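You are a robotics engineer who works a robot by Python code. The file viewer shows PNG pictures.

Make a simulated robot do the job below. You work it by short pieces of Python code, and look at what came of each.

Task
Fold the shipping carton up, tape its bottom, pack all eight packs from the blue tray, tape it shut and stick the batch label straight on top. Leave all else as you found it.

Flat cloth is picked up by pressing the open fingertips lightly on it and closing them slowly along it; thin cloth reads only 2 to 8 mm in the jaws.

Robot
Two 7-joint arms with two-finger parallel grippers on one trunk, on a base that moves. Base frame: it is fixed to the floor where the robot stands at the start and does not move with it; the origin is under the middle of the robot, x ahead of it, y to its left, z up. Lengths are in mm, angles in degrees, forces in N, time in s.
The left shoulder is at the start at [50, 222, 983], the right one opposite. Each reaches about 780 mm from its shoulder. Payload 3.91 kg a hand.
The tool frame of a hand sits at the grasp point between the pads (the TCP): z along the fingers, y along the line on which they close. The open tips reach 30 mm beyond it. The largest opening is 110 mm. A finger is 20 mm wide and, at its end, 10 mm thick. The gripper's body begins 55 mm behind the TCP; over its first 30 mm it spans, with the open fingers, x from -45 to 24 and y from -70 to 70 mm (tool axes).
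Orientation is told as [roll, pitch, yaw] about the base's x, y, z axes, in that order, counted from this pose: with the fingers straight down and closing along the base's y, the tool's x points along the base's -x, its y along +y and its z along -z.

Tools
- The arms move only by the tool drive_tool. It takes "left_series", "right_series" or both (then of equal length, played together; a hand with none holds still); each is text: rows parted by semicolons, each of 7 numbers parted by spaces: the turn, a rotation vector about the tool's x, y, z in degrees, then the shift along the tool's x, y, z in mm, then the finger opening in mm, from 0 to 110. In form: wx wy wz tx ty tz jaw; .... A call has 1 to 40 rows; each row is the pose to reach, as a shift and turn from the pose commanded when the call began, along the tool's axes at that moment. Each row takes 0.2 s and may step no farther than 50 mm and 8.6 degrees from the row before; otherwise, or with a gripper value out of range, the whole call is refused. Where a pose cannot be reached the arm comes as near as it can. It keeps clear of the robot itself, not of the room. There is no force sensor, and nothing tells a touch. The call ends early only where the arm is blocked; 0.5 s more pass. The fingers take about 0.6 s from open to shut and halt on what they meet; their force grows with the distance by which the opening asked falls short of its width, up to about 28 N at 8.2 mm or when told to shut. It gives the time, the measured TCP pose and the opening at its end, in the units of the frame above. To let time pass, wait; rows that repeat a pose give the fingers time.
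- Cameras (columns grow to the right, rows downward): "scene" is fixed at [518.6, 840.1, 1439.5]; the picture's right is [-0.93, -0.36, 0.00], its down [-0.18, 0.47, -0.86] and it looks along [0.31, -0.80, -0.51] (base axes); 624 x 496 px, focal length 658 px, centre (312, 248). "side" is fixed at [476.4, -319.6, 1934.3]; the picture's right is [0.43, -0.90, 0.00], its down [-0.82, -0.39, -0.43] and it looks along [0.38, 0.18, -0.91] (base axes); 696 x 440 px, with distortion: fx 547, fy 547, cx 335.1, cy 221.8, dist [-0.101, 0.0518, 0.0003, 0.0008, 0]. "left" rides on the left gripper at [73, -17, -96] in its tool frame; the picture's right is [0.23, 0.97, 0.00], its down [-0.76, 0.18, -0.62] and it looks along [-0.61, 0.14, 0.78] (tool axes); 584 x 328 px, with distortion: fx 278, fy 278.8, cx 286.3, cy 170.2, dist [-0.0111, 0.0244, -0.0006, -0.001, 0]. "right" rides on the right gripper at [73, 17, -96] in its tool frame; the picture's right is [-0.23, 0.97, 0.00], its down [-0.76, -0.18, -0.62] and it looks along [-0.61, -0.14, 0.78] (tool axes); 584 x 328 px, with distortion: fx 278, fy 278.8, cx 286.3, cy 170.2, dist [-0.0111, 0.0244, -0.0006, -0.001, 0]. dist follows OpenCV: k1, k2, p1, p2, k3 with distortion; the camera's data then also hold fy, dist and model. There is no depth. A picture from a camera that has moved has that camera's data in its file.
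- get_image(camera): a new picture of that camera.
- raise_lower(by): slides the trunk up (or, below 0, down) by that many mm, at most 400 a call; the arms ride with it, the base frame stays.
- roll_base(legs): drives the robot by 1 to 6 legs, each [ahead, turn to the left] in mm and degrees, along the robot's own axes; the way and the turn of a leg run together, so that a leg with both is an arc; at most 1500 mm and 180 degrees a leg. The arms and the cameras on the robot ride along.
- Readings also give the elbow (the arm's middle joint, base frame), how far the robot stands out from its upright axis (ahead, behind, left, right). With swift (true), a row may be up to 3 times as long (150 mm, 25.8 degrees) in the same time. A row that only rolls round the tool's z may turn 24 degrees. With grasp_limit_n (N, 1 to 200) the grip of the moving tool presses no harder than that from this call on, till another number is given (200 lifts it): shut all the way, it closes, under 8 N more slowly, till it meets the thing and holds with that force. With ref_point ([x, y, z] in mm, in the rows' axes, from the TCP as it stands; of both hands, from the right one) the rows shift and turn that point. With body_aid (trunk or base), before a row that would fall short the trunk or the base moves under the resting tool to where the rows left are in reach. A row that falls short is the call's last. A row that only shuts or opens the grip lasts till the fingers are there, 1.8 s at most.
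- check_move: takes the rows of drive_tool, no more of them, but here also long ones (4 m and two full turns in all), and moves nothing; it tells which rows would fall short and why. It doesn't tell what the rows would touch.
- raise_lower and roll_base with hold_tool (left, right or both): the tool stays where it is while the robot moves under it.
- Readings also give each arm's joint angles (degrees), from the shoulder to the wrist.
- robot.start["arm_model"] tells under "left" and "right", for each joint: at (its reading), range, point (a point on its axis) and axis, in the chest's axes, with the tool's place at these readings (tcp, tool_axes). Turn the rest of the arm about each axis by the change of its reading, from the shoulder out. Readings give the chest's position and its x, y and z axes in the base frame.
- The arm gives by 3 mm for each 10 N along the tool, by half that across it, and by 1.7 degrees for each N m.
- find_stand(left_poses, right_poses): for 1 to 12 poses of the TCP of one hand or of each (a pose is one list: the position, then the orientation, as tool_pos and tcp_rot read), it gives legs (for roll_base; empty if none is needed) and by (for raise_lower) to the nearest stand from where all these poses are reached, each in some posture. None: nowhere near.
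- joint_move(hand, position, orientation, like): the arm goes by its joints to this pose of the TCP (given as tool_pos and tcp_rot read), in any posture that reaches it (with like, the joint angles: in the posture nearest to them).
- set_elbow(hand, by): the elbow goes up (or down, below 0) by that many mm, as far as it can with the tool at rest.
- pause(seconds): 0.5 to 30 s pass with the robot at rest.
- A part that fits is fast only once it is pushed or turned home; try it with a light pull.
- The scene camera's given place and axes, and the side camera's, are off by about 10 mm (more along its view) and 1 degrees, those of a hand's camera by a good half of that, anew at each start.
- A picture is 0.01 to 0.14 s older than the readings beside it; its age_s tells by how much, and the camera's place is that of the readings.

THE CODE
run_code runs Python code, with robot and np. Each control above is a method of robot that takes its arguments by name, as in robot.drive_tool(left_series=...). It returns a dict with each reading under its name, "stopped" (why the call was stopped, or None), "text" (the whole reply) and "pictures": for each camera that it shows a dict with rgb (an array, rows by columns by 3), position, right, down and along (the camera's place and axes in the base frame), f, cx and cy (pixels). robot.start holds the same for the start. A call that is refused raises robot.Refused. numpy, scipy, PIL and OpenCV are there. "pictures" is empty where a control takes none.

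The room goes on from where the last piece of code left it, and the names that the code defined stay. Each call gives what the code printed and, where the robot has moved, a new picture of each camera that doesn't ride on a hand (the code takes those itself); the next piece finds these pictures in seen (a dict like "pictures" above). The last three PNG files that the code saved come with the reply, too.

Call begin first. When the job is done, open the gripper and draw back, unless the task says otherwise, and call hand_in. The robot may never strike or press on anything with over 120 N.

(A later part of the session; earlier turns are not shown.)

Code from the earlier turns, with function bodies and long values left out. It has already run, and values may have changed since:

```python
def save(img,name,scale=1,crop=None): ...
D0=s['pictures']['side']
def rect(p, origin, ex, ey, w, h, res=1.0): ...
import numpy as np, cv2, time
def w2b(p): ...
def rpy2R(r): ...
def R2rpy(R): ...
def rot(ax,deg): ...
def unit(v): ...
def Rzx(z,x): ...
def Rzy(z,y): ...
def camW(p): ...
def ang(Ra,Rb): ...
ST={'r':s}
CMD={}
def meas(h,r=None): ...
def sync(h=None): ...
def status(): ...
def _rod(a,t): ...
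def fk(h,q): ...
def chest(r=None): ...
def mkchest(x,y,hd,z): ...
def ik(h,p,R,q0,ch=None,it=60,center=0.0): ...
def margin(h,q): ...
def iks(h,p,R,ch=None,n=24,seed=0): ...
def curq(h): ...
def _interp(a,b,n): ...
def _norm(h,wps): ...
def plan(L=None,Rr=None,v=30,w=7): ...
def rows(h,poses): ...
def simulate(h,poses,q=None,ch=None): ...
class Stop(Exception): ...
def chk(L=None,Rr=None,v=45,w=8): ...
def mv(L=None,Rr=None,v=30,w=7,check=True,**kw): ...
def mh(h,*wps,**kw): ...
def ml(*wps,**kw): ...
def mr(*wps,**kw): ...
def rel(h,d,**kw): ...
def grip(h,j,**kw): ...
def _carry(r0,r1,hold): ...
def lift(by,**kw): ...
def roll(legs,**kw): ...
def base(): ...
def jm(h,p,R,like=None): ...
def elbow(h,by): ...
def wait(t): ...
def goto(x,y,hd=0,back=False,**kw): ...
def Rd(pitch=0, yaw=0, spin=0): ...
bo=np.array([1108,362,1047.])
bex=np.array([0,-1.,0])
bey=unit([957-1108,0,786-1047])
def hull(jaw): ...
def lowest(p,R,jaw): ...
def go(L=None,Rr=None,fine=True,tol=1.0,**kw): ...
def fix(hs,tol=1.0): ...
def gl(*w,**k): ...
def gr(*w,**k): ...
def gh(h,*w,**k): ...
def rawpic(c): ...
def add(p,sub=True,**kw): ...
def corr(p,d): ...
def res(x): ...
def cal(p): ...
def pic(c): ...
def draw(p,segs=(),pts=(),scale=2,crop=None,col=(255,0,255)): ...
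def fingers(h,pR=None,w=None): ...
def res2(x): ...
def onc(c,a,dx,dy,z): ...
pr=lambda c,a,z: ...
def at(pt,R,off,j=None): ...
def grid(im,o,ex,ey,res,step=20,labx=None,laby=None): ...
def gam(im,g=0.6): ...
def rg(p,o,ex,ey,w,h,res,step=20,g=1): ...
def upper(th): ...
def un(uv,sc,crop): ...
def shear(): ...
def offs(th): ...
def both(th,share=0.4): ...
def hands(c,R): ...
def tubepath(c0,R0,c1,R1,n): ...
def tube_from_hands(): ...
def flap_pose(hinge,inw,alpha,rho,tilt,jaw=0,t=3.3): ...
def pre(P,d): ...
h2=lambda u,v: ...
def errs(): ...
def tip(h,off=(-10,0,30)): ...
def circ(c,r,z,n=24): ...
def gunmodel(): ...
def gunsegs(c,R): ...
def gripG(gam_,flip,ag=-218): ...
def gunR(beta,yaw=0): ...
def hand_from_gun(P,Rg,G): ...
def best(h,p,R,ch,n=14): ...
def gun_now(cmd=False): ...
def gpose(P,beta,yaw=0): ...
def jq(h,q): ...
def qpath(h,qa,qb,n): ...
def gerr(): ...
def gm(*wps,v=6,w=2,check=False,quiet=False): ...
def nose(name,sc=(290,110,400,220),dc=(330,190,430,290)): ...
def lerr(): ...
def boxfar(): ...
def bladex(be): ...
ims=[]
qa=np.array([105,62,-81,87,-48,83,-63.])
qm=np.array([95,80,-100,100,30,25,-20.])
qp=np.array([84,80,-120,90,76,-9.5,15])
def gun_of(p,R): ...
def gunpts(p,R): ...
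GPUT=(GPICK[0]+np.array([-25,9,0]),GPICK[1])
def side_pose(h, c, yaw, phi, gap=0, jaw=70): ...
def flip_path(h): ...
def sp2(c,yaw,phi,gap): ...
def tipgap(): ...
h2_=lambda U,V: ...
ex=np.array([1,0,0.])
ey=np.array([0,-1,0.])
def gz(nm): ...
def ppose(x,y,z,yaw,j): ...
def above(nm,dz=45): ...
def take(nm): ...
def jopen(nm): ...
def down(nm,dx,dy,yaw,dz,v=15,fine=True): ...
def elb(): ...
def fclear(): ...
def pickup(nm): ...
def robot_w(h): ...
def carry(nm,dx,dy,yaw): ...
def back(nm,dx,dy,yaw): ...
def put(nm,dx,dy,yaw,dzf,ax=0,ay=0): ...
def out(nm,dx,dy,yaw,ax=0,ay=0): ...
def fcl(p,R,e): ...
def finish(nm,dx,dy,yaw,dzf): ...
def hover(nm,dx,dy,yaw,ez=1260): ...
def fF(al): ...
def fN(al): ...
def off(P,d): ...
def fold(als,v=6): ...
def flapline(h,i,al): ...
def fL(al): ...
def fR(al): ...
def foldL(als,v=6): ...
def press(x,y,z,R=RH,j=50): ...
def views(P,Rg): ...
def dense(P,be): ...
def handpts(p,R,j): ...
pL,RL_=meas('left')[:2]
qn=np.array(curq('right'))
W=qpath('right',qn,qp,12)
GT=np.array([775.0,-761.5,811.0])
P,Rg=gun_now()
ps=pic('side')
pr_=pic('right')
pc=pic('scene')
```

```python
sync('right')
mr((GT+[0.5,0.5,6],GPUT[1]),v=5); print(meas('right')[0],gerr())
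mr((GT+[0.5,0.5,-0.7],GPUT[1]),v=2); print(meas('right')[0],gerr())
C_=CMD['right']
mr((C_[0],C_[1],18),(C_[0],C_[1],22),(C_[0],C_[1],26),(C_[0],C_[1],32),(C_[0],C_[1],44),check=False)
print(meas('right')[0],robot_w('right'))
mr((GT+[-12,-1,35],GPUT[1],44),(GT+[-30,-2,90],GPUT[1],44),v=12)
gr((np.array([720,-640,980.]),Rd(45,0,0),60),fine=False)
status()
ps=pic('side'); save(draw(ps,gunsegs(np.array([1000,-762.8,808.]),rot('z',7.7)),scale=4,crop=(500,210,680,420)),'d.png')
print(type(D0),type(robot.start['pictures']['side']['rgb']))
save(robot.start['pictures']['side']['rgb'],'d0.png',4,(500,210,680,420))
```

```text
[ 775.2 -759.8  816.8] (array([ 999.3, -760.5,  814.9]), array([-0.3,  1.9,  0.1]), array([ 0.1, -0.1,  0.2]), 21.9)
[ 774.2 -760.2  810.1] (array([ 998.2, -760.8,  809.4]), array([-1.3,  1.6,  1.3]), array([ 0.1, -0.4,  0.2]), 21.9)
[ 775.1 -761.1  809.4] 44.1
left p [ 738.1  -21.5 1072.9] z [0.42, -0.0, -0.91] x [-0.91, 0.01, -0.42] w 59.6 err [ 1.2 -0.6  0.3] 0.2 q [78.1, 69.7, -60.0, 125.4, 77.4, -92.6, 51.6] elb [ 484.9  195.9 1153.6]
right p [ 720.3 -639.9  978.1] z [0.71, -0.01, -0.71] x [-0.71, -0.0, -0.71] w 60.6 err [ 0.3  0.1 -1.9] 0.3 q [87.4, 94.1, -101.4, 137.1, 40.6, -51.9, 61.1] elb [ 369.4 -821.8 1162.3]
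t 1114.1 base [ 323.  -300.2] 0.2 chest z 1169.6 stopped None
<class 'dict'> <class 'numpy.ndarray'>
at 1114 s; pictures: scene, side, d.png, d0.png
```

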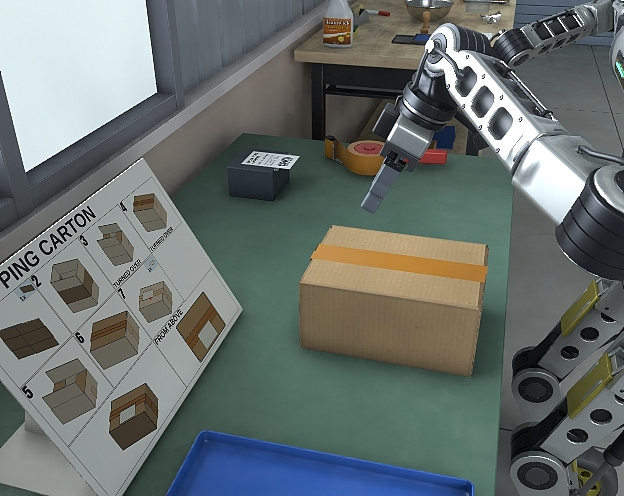

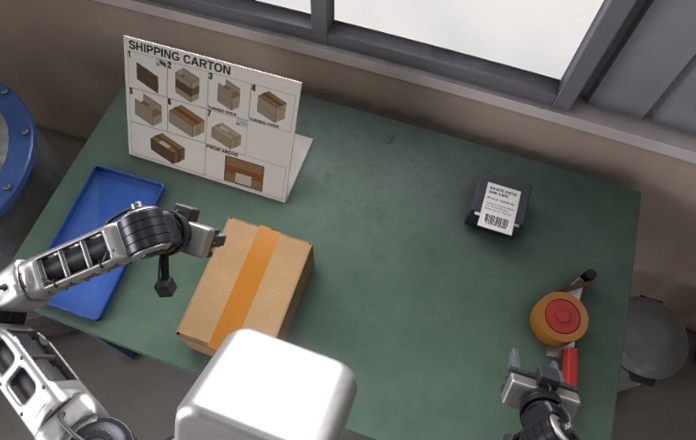

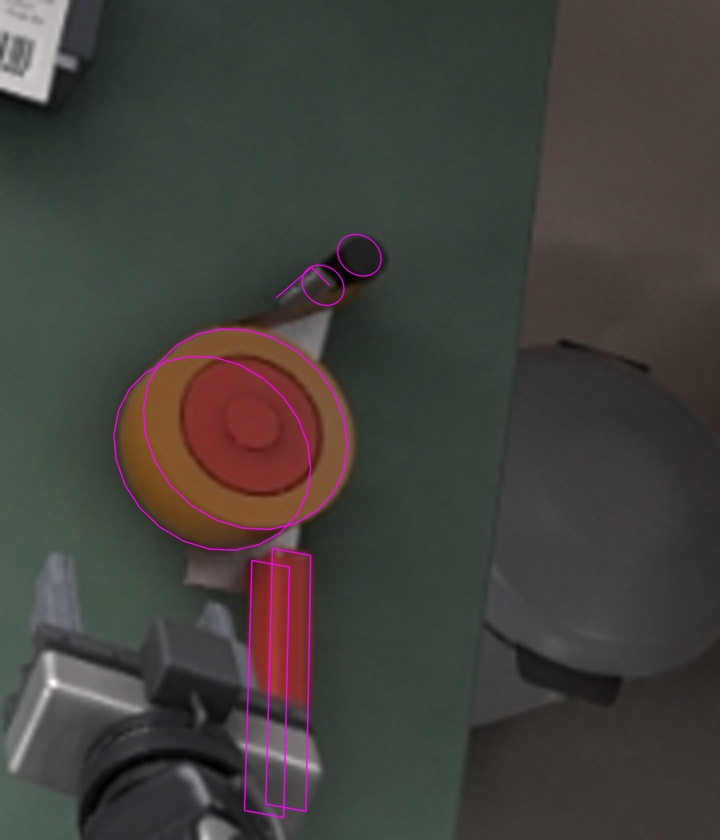

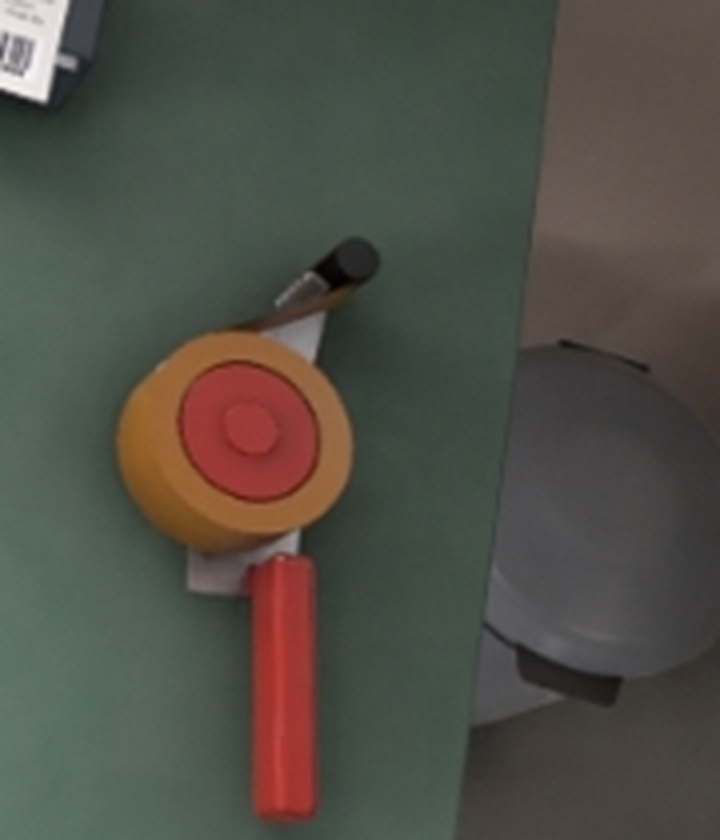

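```python
go(L=[(np.array([860,-10,1000.]),Rd(35,0,0),110)],Rr=[(np.array([920,-540,930.]),Rd(30,0,0),110)],fine=False)
pl=pic('left');pr_=pic('right')
save(pl['rgb'][::-1,::-1],'l.png',2);save(pr_['rgb'][::-1,::-1],'r.png',2); status()
print(bo,bex,bey)
```

```text
left p [858.   -6.  998.5] z [0.57, -0.0, -0.82] x [-0.82, -0.0, -0.57] w 109.9 err [-2.   4.  -1.5] 0.3 q [68.4, 59.6, -65.2, 105.0, 57.3, -72.6, 44.1] elb [ 524.   169.8 1115.7]
right p [ 920.7 -535.8  931.3] z [0.5, 0.0, -0.87] x [-0.87, -0.0, -0.5] w 109.9 err [0.7 4.2 1.3] 0.2 q [86.8, 42.9, -99.1, 84.1, 65.8, -57.2, 50.4] elb [ 601.2 -709.  1151. ]
t 1116.7 base [ 323.  -300.2] 0.2 chest z 1170.1 stopped None
[1108.  362. 1047.] [ 0. -1.  0.] [-0.5  0.  -0.9]
at 1117 s; pictures: scene, side, l.png, r.png
```

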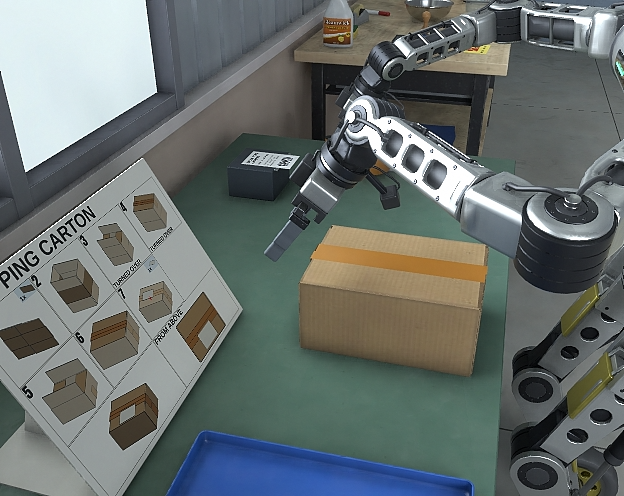

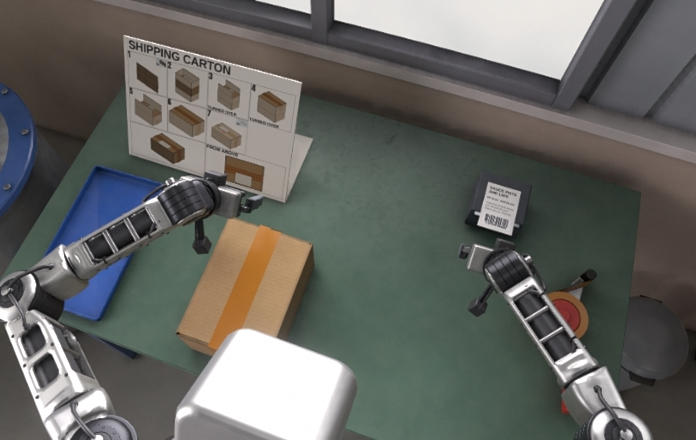

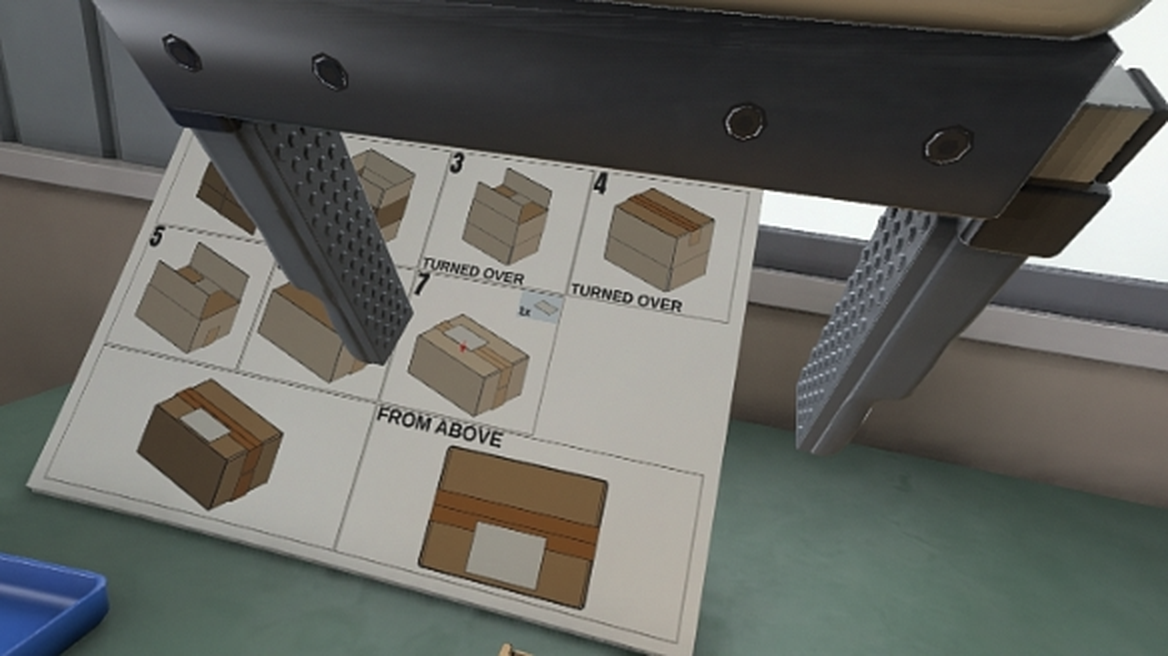

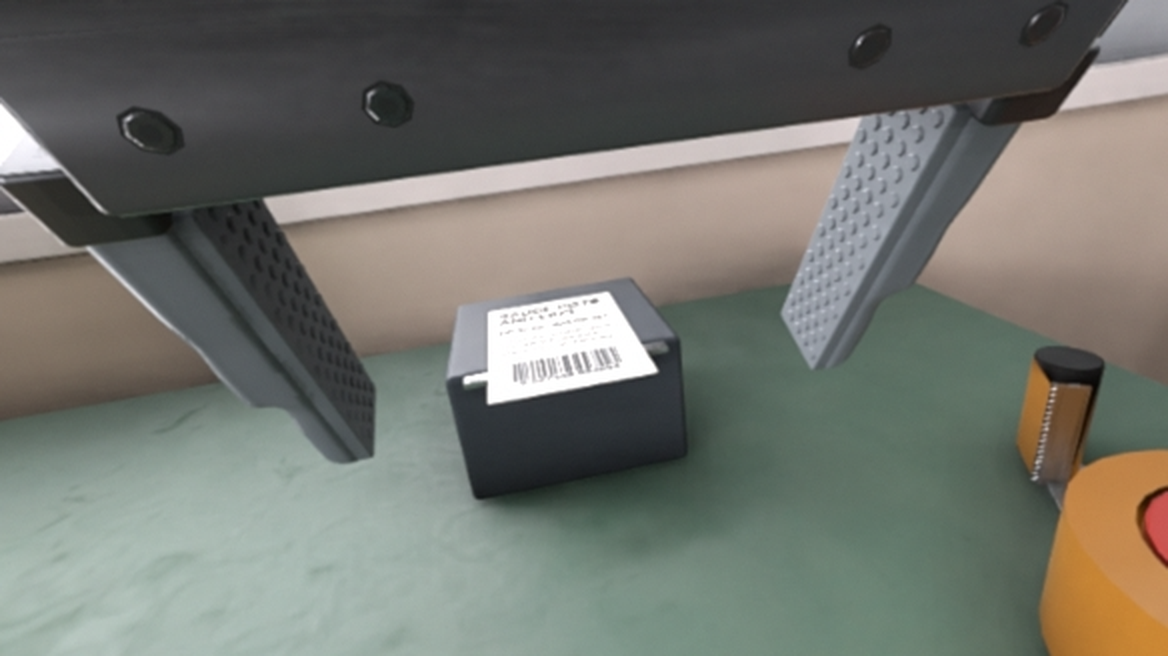

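```python
im=rect(pl,bo+bex*230+bey*190,bex,bey,190,120,0.2); save(im,'a.png')
LP=[pr_]
gr((np.array([1030,-530,950.]),Rd(5,0,0),110),fine=False); LP.append(pic('right'))
gr((np.array([1000,-470,930.]),Rd(25,-30,0),110),fine=False); LP.append(pic('right'))
save(np.hstack([LP[1]['rgb'][::-1,::-1],LP[2]['rgb'][::-1,::-1]]),'r.png',1.4)
ims=[np.array(rg(p,np.array([1005,-480,853.7]),ex,ey,160,120,0.25,10)) for p in LP]
ps=pic('side'); ims.append(np.array(rg(robot.start['pictures']['side'] if False else ps,np.array([1005,-480,853.7]),ex,ey,160,120,0.25,10)))
save(np.vstack([np.hstack(ims[:2]),np.hstack(ims[2:])]),'b.png'); status()
```

```text
Traceback (most recent call last):
  File "code177", line 4, in <module>
    gr((np.array([1030,-530,950.]),Rd(5,0,0),110),fine=False); LP.append(pic('right'))
    ~~^^^^^^^^^^^^^^^^^^^^^^^^^^^^^^^^^^^^^^^^^^^^^^^^^^^^^^^
Stop: CHECK: right hand would fall short: row 3, 4 (row 3: the arm is stretched; short by 6.0 mm and 1.0 degrees; no clear posture reaches the last pose from here; it does with the base 100.0 mm ahead and 0.0 to the left; with body_aid the robot looks for a place from which the rows are in reach)
at 1117 s; pictures: scene, side, a.png
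```

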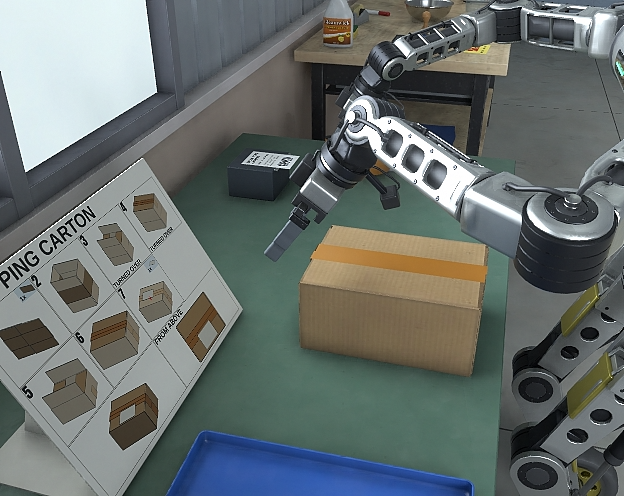

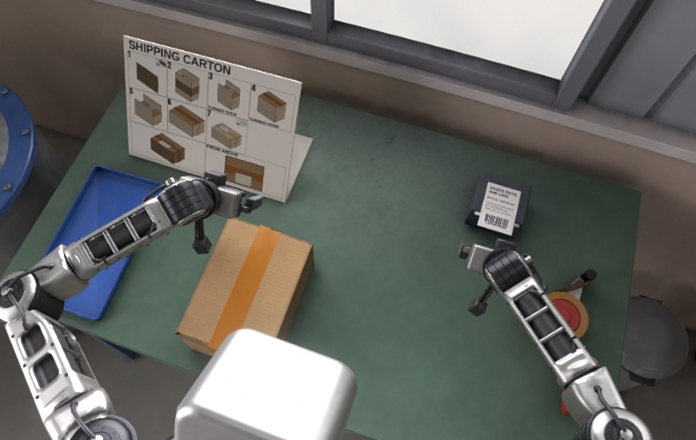

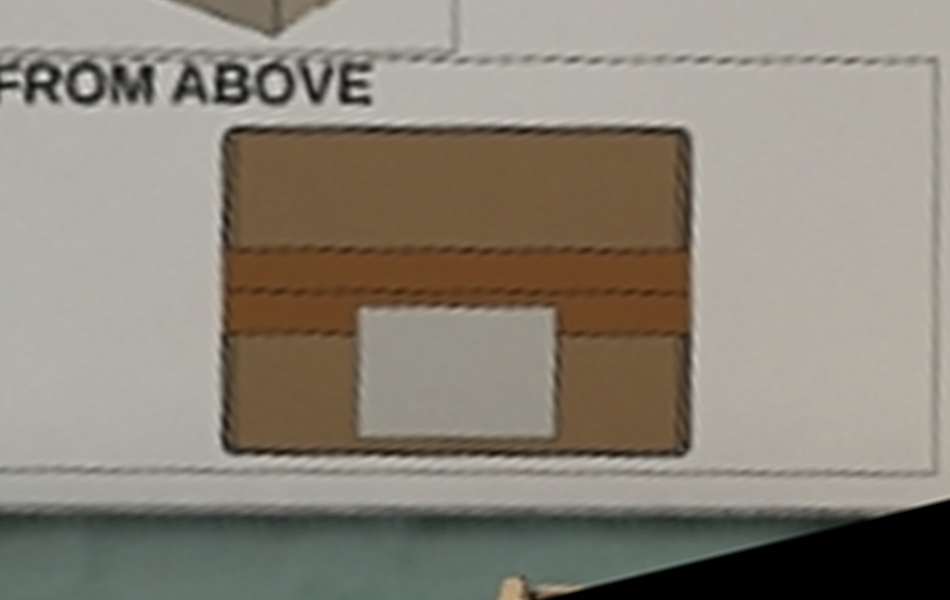

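```python
gr((np.array([1005,-535,945.]),Rd(25,0,0),110),fine=False); LP.append(pic('right'))
gr((np.array([985,-470,915.]),Rd(35,-30,0),110),fine=False); LP.append(pic('right'))
save(np.hstack([LP[1]['rgb'][::-1,::-1],LP[2]['rgb'][::-1,::-1]]),'r.png',1.4)
ims=[np.array(rg(p,np.array([1005,-480,853.7]),ex,ey,160,120,0.25,10)) for p in LP]
ps=pic('side'); ims.append(np.array(rg(cal(robot.start['pictures']['side']) if False else ps,np.array([1005,-480,853.7]),ex,ey,160,120,0.25,10)))
save(np.vstack([np.hstack(ims[:2]),np.hstack(ims[2:])]),'b.png'); status()
```

```text
left p [858.   -6.2 998.6] z [0.57, -0.0, -0.82] x [-0.82, -0.0, -0.57] w 109.9 err [-2.   3.8 -1.4] 0.3 q [67.8, 59.6, -65.5, 104.9, 56.8, -71.9, 44.4] elb [ 523.1  168.4 1121.8]
right p [ 985.4 -470.6  914. ] z [0.5, -0.29, -0.82] x [-0.7, 0.41, -0.58] w 109.9 err [ 0.4 -0.6 -1. ] 0.4 q [83.9, 14.3, -102.0, 53.1, 57.3, -66.4, 81.7] elb [ 659.9 -573.  1139.5]
t 1119.6 base [ 323.  -300.2] 0.2 chest z 1175.2 stopped None
at 1120 s; pictures: scene, side, r.png, b.png
```

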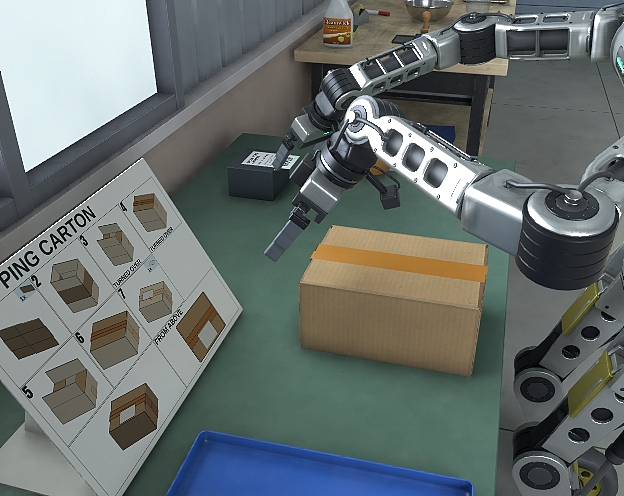

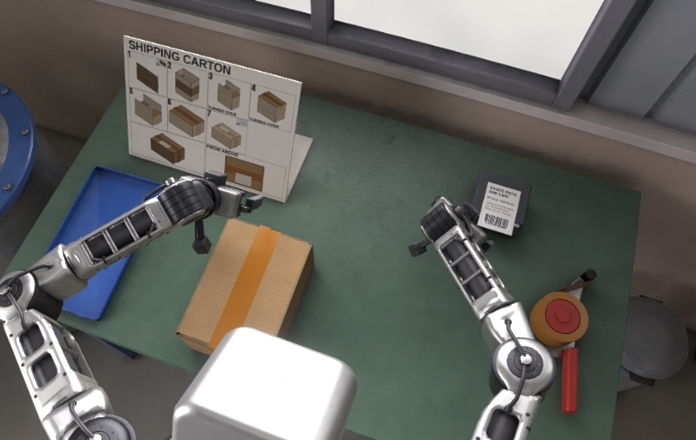

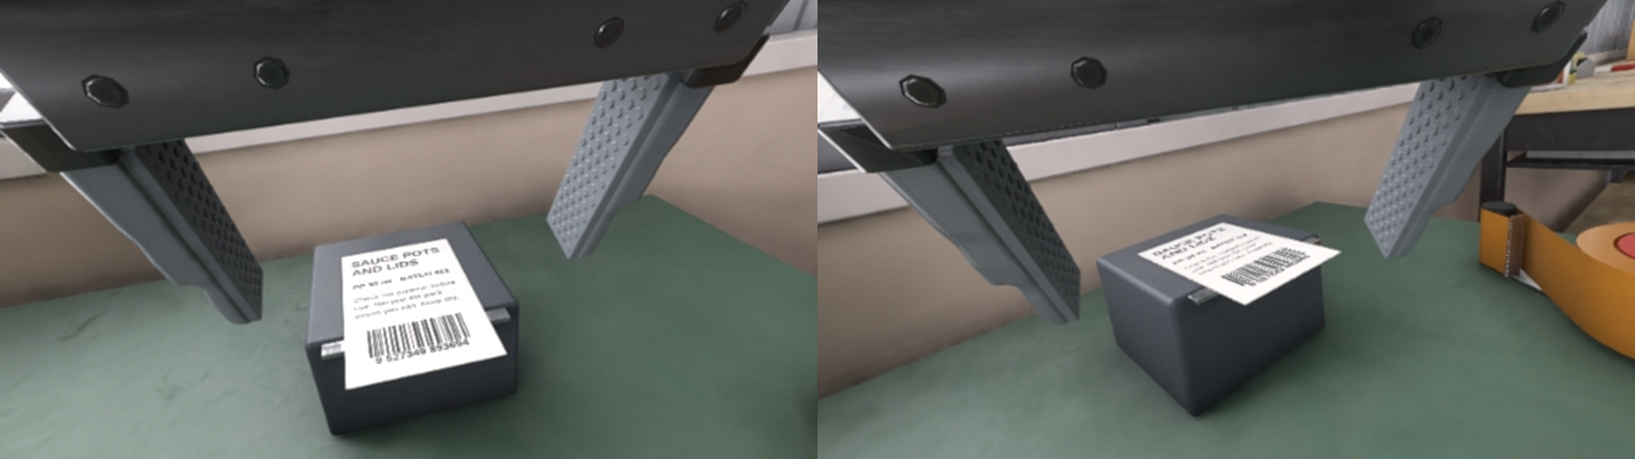

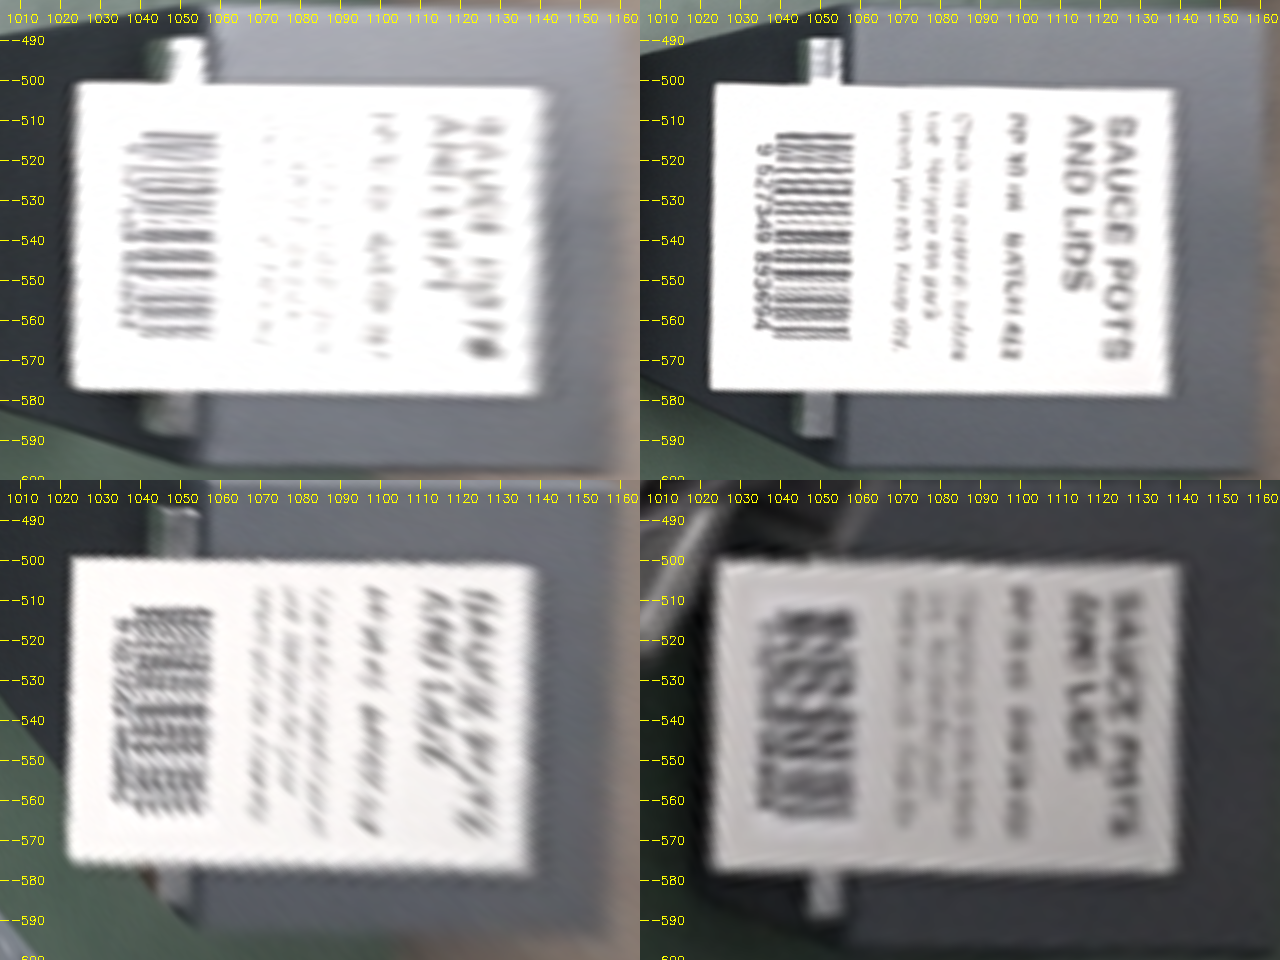

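```python
def Rlab(pit,yaw): return rot('z',yaw)@rot('y',pit)@np.array([[0,0,1.],[1,0,0],[0,1,0]])
print(Rlab(0,0),np.linalg.det(Rlab(0,0)),Rlab(10,0)[:,2])
LY=-0.7
LN=np.array([1023.1,-539.0,853.9])  # middle of the label's near edge
def lpose(edge,pit,yaw,d,j): 
    R=Rlab(pit,yaw); return (np.array(edge,float)+R[:,2]*(d-30),R,j)
W=[(np.array([900,-540,930.]),Rd(60,0,0),30),lpose(LN+[-60,0,40],15,LY,17,24),lpose(LN+[-45,0,0],0,LY,17,24),lpose(LN,0,LY,17,24)]
sync(); print(chk(Rr=W))
q=np.array(curq('right'))
for w in W:
    r=ik('right',w[0],w[1],q,chest()); q=r[0]; print(np.round(w[0]),np.round(q),round(r[1],1),np.round(r[2]))
for xb,yb in [(130,-90),(130,-200),(100,-300),(200,-300)]:
    ch=mkchest(xb,yb,0,1170)
    w=lpose([662,-136,929],12,0,17,0); r=ik('right',w[0],w[1],q,ch); print(xb,yb,np.round(r[0]),round(r[1],1),np.round(r[2]))
    P=press(765,-136,904,Rd(30,-50,0),0); r=ik('left',P[0],P[1],np.array([80,10,-80,50,90,-70,-20.]),ch); print('   L',np.round(r[0]),round(r[1],1))
```

```text
[[0. 0. 1.]
 [1. 0. 0.]
 [0. 1. 0.]] 1.0 [ 1.   0.  -0.2]
every row is in reach
[ 900. -540.  930.] [  85.   51. -113.  103.    9.  -49.   98.] 0.0 [ 571. -742. 1150.]
[ 951. -539.  897.] [ 38.  38. -56.  85. -21. -38. 171.] 0.0 [ 530. -695.  991.]
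[ 965. -539.  854.] [ 22. -10.  20.  64. -77.  15. 149.] 0.0 [ 498. -477.  910.]
[1010. -539.  854.] [ 35. -11.  32.  47. -71.  20. 132.] 0.0 [ 552. -477.  944.]
130 -90 [  6.  -6. -30. 105. -45. -45. 130.] 0.0 [ 226. -272.  878.]
   L [ 79.   1. -83.  44.  82. -58.  -9.] 0.0
130 -200 [  8. -22. -35.  88. -65. -45. 140.] 0.2 [ 236. -300.  904.]
   L [ 78.  20. -81.  58.  84. -59. -14.] 0.2
100 -300 [ 41. -22. -65.  56. -47. -66. 171.] 0.2 [ 333. -394.  973.]
   L [ 77.  24. -76.  46.  91. -62. -33.] 0.2
200 -300 [ 19. -22. -62.  77. -64. -71. 160.] 0.0 [ 346. -394.  918.]
   L [ 74.  44. -80.  86.  84. -59. -11.] 0.1
at 1120 s; pictures: scene, side
```

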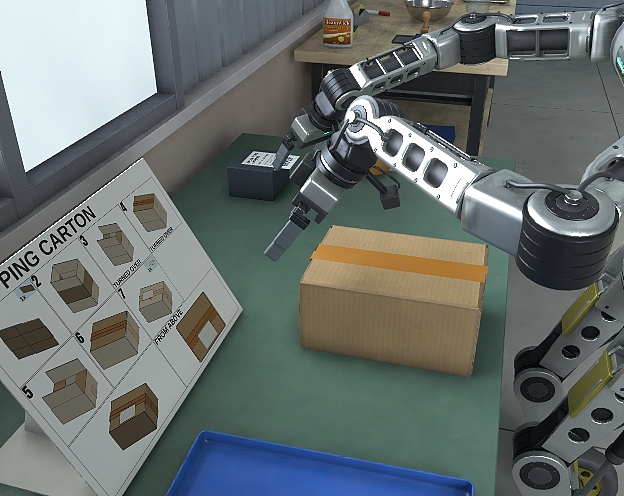

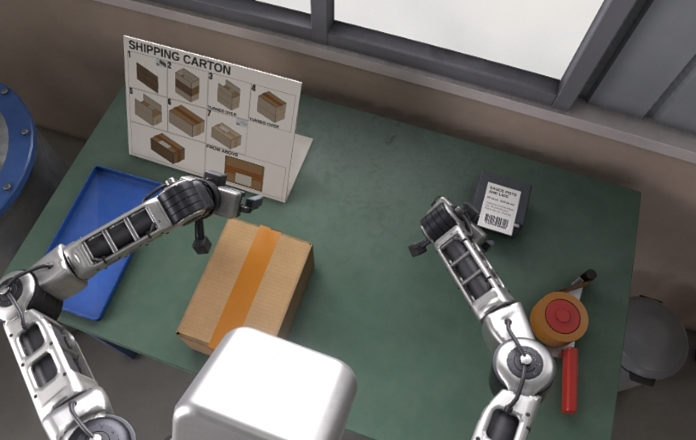

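```python
def Rlab(pit,yaw): return rot('z',yaw)@rot('y',pit)@np.array([[0,0,1.],[-1,0,0],[0,-1,0]])
W=[(np.array([900,-530,940.]),Rd(60,0,0),30),lpose(LN+[-70,0,60],20,LY,17,24),lpose(LN+[-45,0,0],0,LY,17,24),lpose(LN,0,LY,17,24)]
sync(); print(chk(Rr=W))
q=np.array(curq('right'))
for w in W:
    r=ik('right',w[0],w[1],q,chest()); q=r[0]; print(np.round(w[0]),np.round(q),round(r[1],1),np.round(r[2]))
for xb,yb in [(130,-90),(130,-200),(130,-300),(180,-300)]:
    ch=mkchest(xb,yb,0,1170)
    w=lpose([662,-136,929],12,0,17,0); r=ik('right',w[0],w[1],q,ch); print(xb,yb,np.round(r[0]),round(r[1],1),np.round(r[2]))
```

```text
every row is in reach
[ 900. -530.  940.] [  87.   50. -113.  104.   11.  -50.   98.] 0.0 [ 576. -738. 1155.]
[ 941. -539.  918.] [  97.   34. -141.   92.   -7.  -50.   45.] 0.0 [ 623. -680. 1191.]
[ 965. -539.  854.] [  73.   25. -135.   64.  -32.  -64.   64.] 0.0 [ 630. -636. 1083.]
[1010. -539.  854.] [  70.   18. -134.   47.  -33.  -54.   69.] 0.3 [ 636. -603. 1066.]
130 -90 [  84.   16. -124.  105.   -3.  -88.   33.] 0.0 [ 469. -377. 1131.]
130 -200 [  80.   -3. -118.   88.    3.  -90.   28.] 0.0 [ 470. -391. 1107.]
130 -300 [  74.  -21. -115.   64.    6.  -84.   23.] 0.1 [ 439. -399. 1089.]
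180 -300 [  73.  -20. -115.   74.    4.  -94.   23.] 0.0 [ 488. -401. 1082.]
at 1120 s; pictures: scene, side
```

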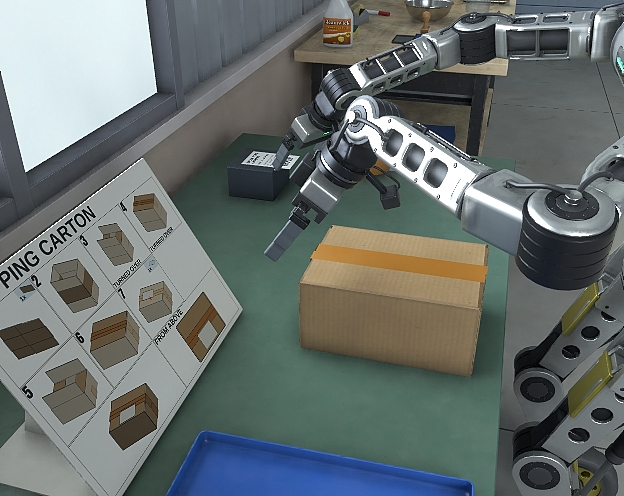

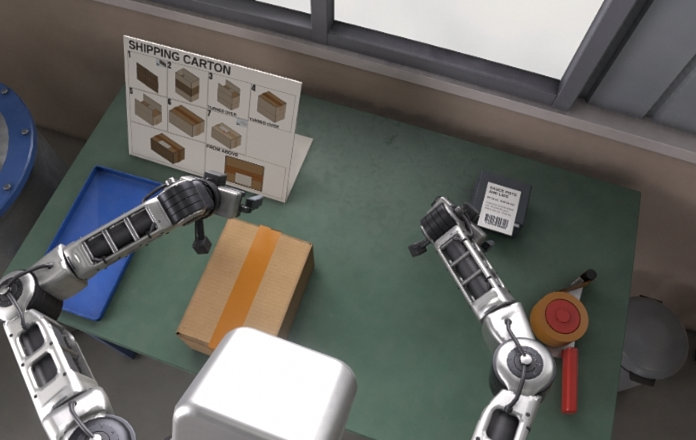

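```python
gl((np.array([850,-50,1010.]),Rd(15,-90,0),60),fine=False)
gl((np.array([880,-90,965.]),Rd(10,-178,0),110),fine=False)
pl=pic('left'); save(rg(pl,np.array([849.5,20,915.]),np.array([0,-1,0.]),np.array([0,0,-1.]),220,145,0.25,10),'l.png')
gl((np.array([820,-40,1020.]),Rd(15,-90,0),60),(np.array([760,40,1030.]),Rd(30,-50,0),0),fine=False)
gr(W[0],W[1],fine=False,v=25)
gr(lpose(LN+[-45,0,15],0,LY,17,24),v=15)
gr(lpose(LN+[-35,0,0.5],0,LY,17,24),v=6)
status()
pr_=pic('right')
LC=np.array([[1023.5,-501,853.9],[1022.6,-577.3,853.9],[1137.6,-578.7,853.9],[1138.4,-502.3,853.9],[1023.5,-501,853.9]])
save(draw(pr_,[LC],scale=2),'r.png')
pc=pic('scene'); save(pc['rgb'],'s.png',5,(220,110,400,230))
```

```text
left p [ 757.7   39.4 1031.2] z [0.32, -0.38, -0.87] x [-0.56, 0.66, -0.5] w 0.0 err [-2.3 -0.6  1.2] 0.2 q [67.7, 80.9, -60.2, 106.5, 102.1, -71.4, -26.8] elb [ 429.6  215.7 1152.1]
right p [ 974.9 -539.3  855. ] z [1.0, -0.01, 0.0] x [-0.01, -1.0, -0.0] w 24.5 err [-0.2 -0.4  0.6] 0.2 q [67.1, 29.5, -118.5, 62.4, -41.8, -56.4, 56.8] elb [ 611.6 -655.4 1057.1]
t 1137.9 base [ 323.  -300.2] 0.2 chest z 1166.6 stopped None
at 1138 s; pictures: scene, side, l.png, r.png, s.png
```

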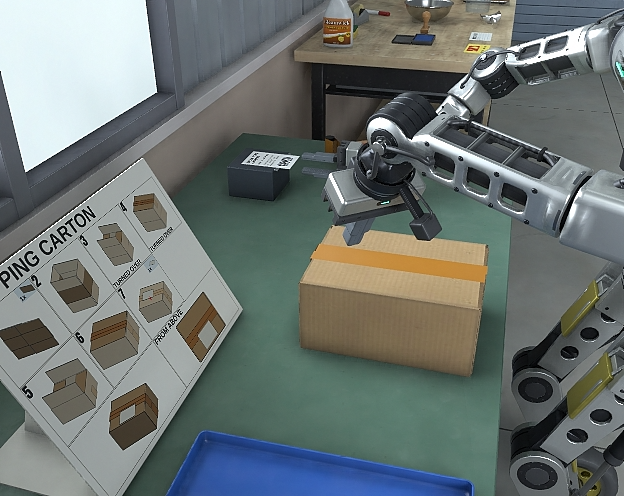

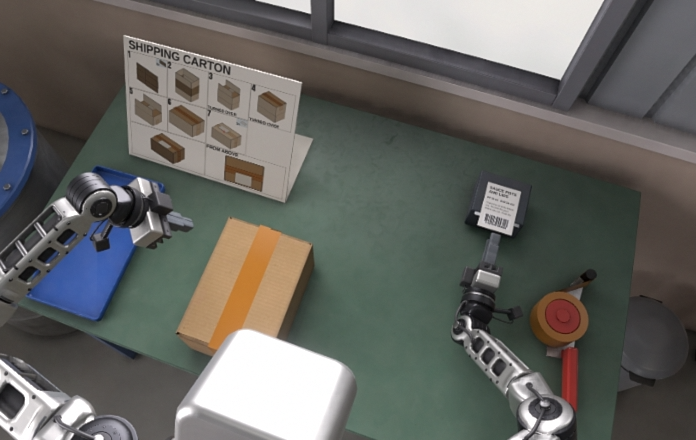

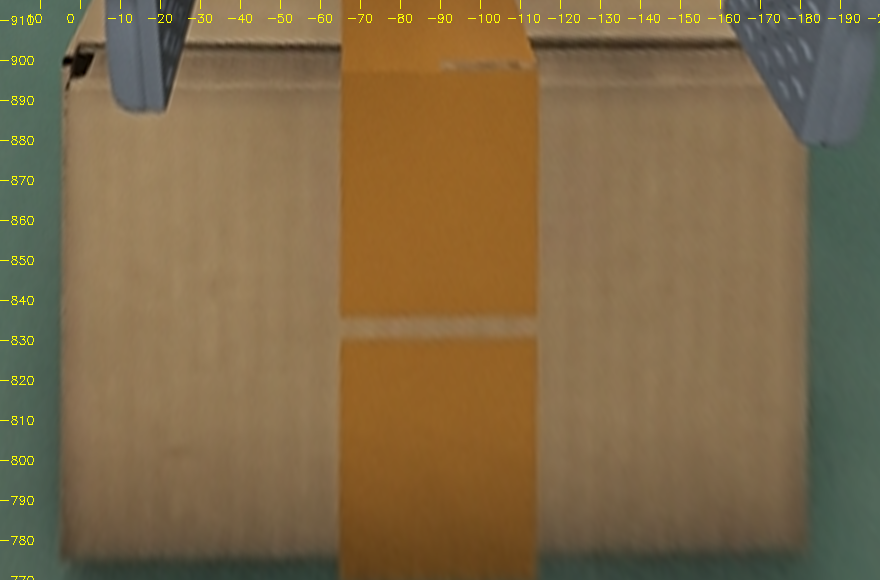

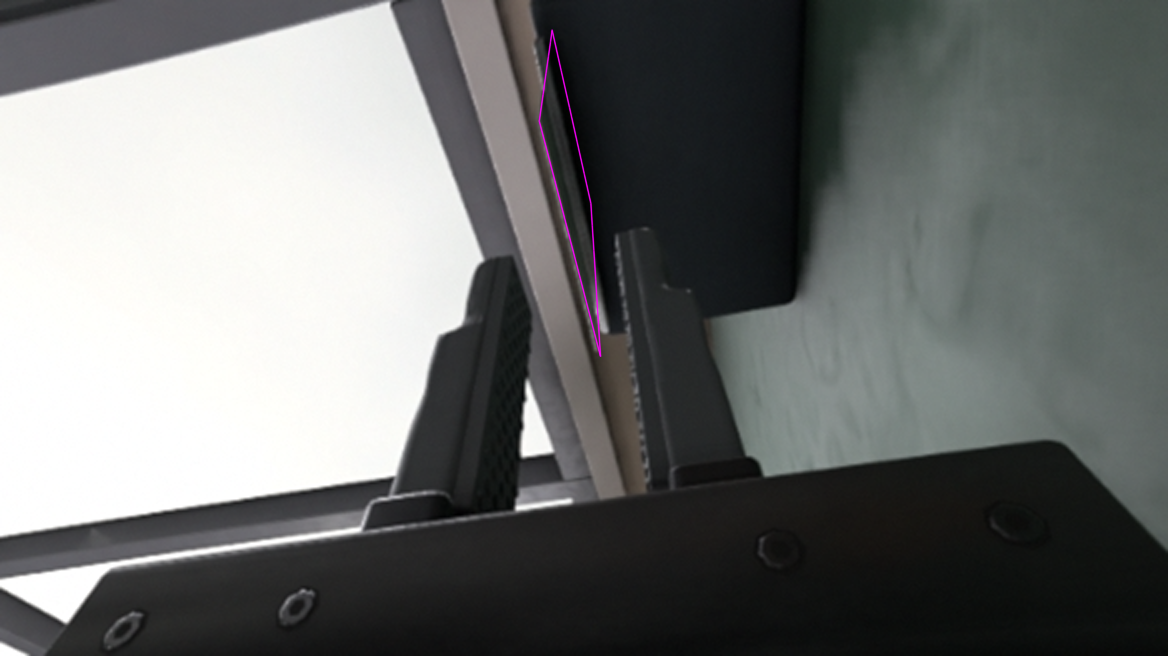

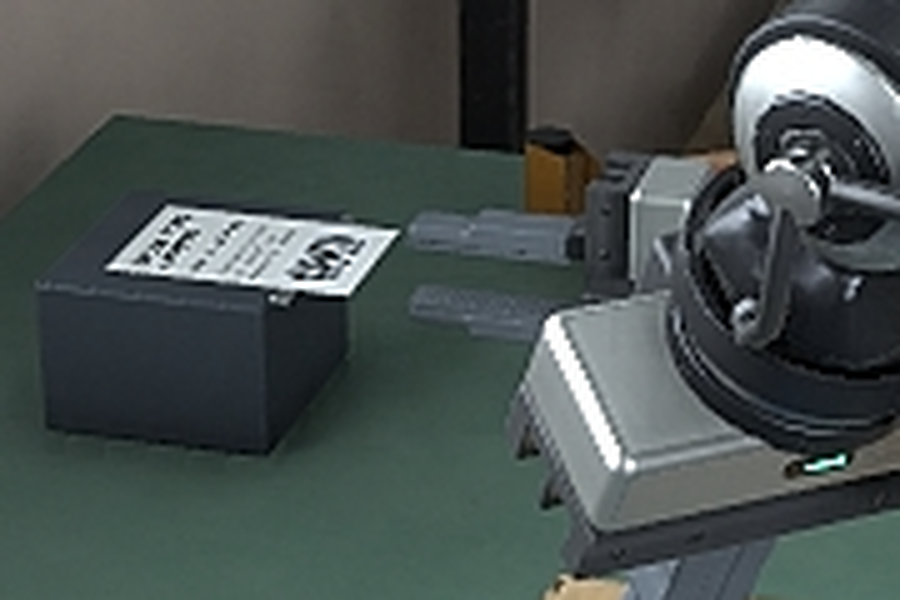

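```python
gr(lpose(LN+[0,0,0.5],0,LY,17,24),v=5,tol=0.7)
grip('right',9)
status()
pr_=pic('right')
save(gam(pr_['rgb'],0.6),'r.png',6,(220,60,380,220))
save(draw(pr_,[LC],scale=6,crop=(220,60,380,220)),'r2.png')
pc=pic('scene'); save(pc['rgb'],'s.png',8,(240,130,350,200))
```

```text
left p [ 757.8   39.4 1031.5] z [0.32, -0.38, -0.87] x [-0.56, 0.66, -0.5] w 0.0 err [-2.2 -0.6  1.5] 0.2 q [67.6, 80.9, -60.2, 106.5, 102.1, -71.4, -26.8] elb [ 429.7  214.3 1152.4]
right p [1009.5 -537.2  855.8] z [1.0, -0.01, 0.01] x [-0.01, -1.0, -0.0] w 9.6 err [-0.6  1.7  1.4] 0.6 q [66.3, 22.9, -118.9, 48.6, -42.9, -50.4, 62.8] elb [ 622.4 -623.3 1043.8]
t 1141.3 base [ 323.  -300.2] 0.2 chest z 1168.9 stopped None
at 1141 s; pictures: scene, side, r.png, r2.png, s.png
```

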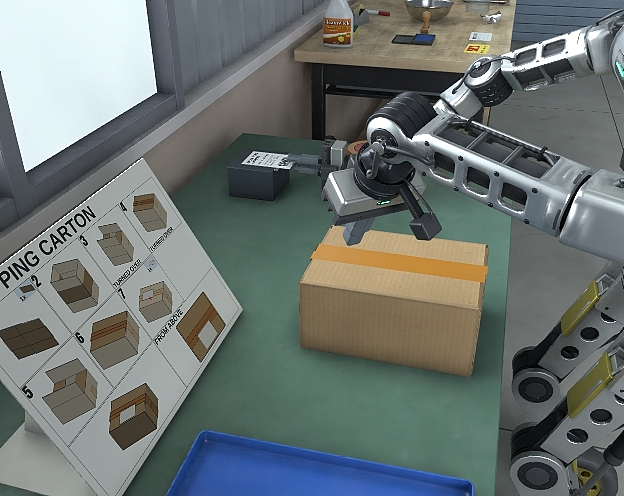

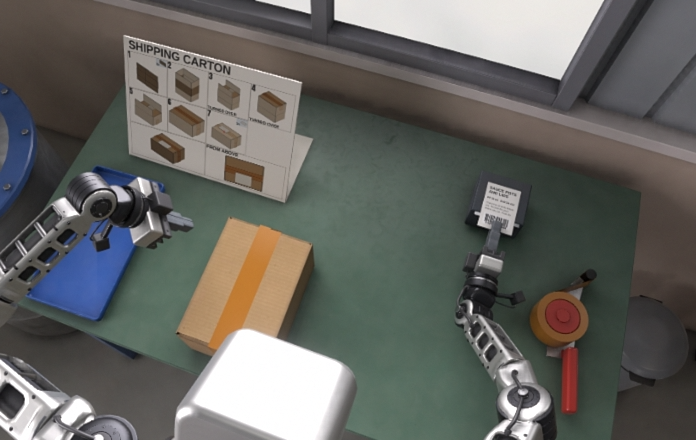

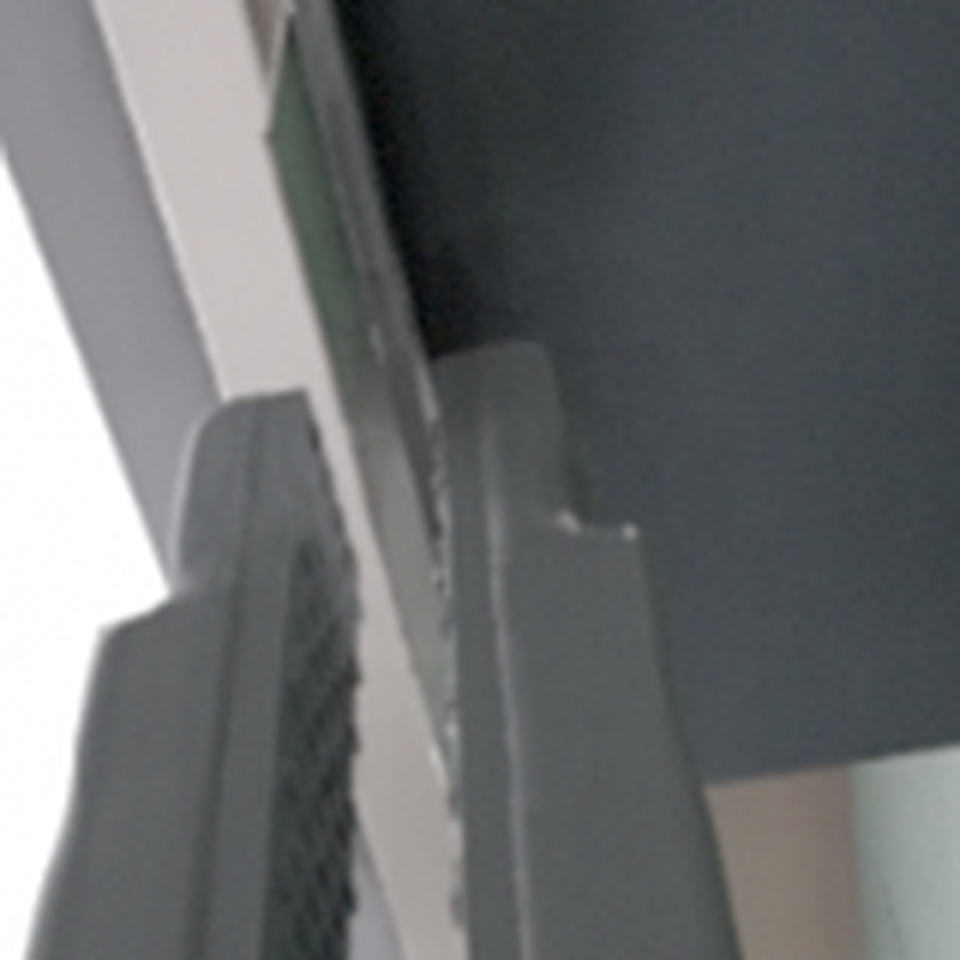

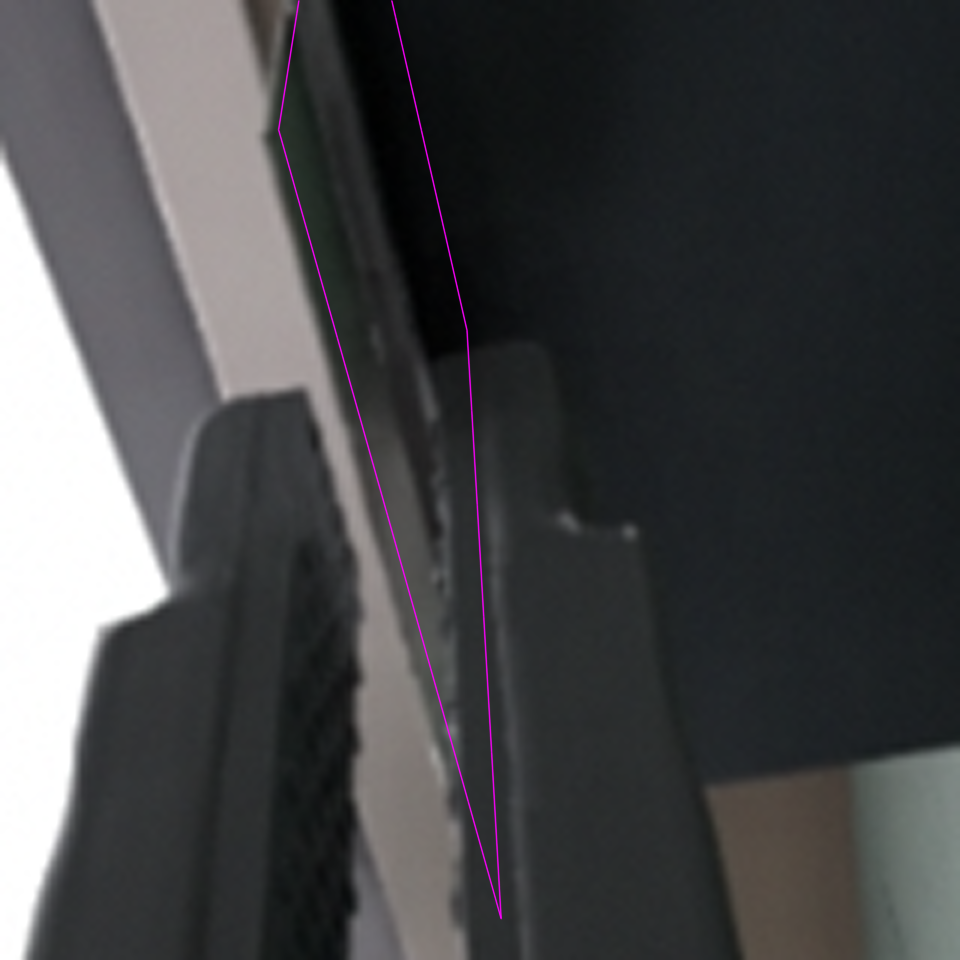

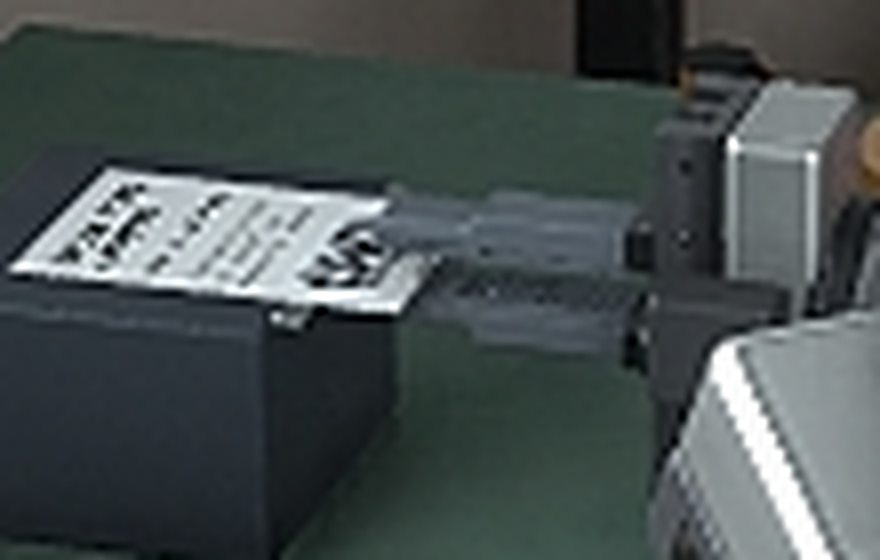

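```python
grip('right',0); status()
GL0=meas('right')[:2]
pc0=pic('scene')
C_=CMD['right']
mr((C_[0]+[-1,0,6],C_[1],0),v=1.5,check=False); print(meas('right')[0]-CMD['right'][0],robot_w('right'))
pc1=pic('scene'); pr_=pic('right')
save(np.vstack([pc0['rgb'][130:205,220:350],pc1['rgb'][130:205,220:350]]),'s.png',7)
save(gam(pr_['rgb'],0.6),'r.png',4,(200,0,400,220))
```

```text
left p [ 757.8   39.4 1031.5] z [0.32, -0.38, -0.87] x [-0.56, 0.66, -0.5] w 0.0 err [-2.2 -0.6  1.5] 0.2 q [67.6, 80.9, -60.2, 106.5, 102.1, -71.4, -26.8] elb [ 429.7  214.3 1152.4]
right p [1009.6 -537.3  855.9] z [1.0, -0.01, 0.01] x [-0.01, -1.0, -0.0] w 0.1 err [-0.5  1.6  1.5] 0.6 q [66.3, 22.9, -118.9, 48.6, -42.9, -50.4, 62.8] elb [ 622.4 -623.3 1043.8]
t 1142.1 base [ 323.  -300.2] 0.2 chest z 1168.9 stopped None
[-0.5 -0.9  1.7] 0.1
at 1144 s; pictures: scene, side, s.png, r.png
```

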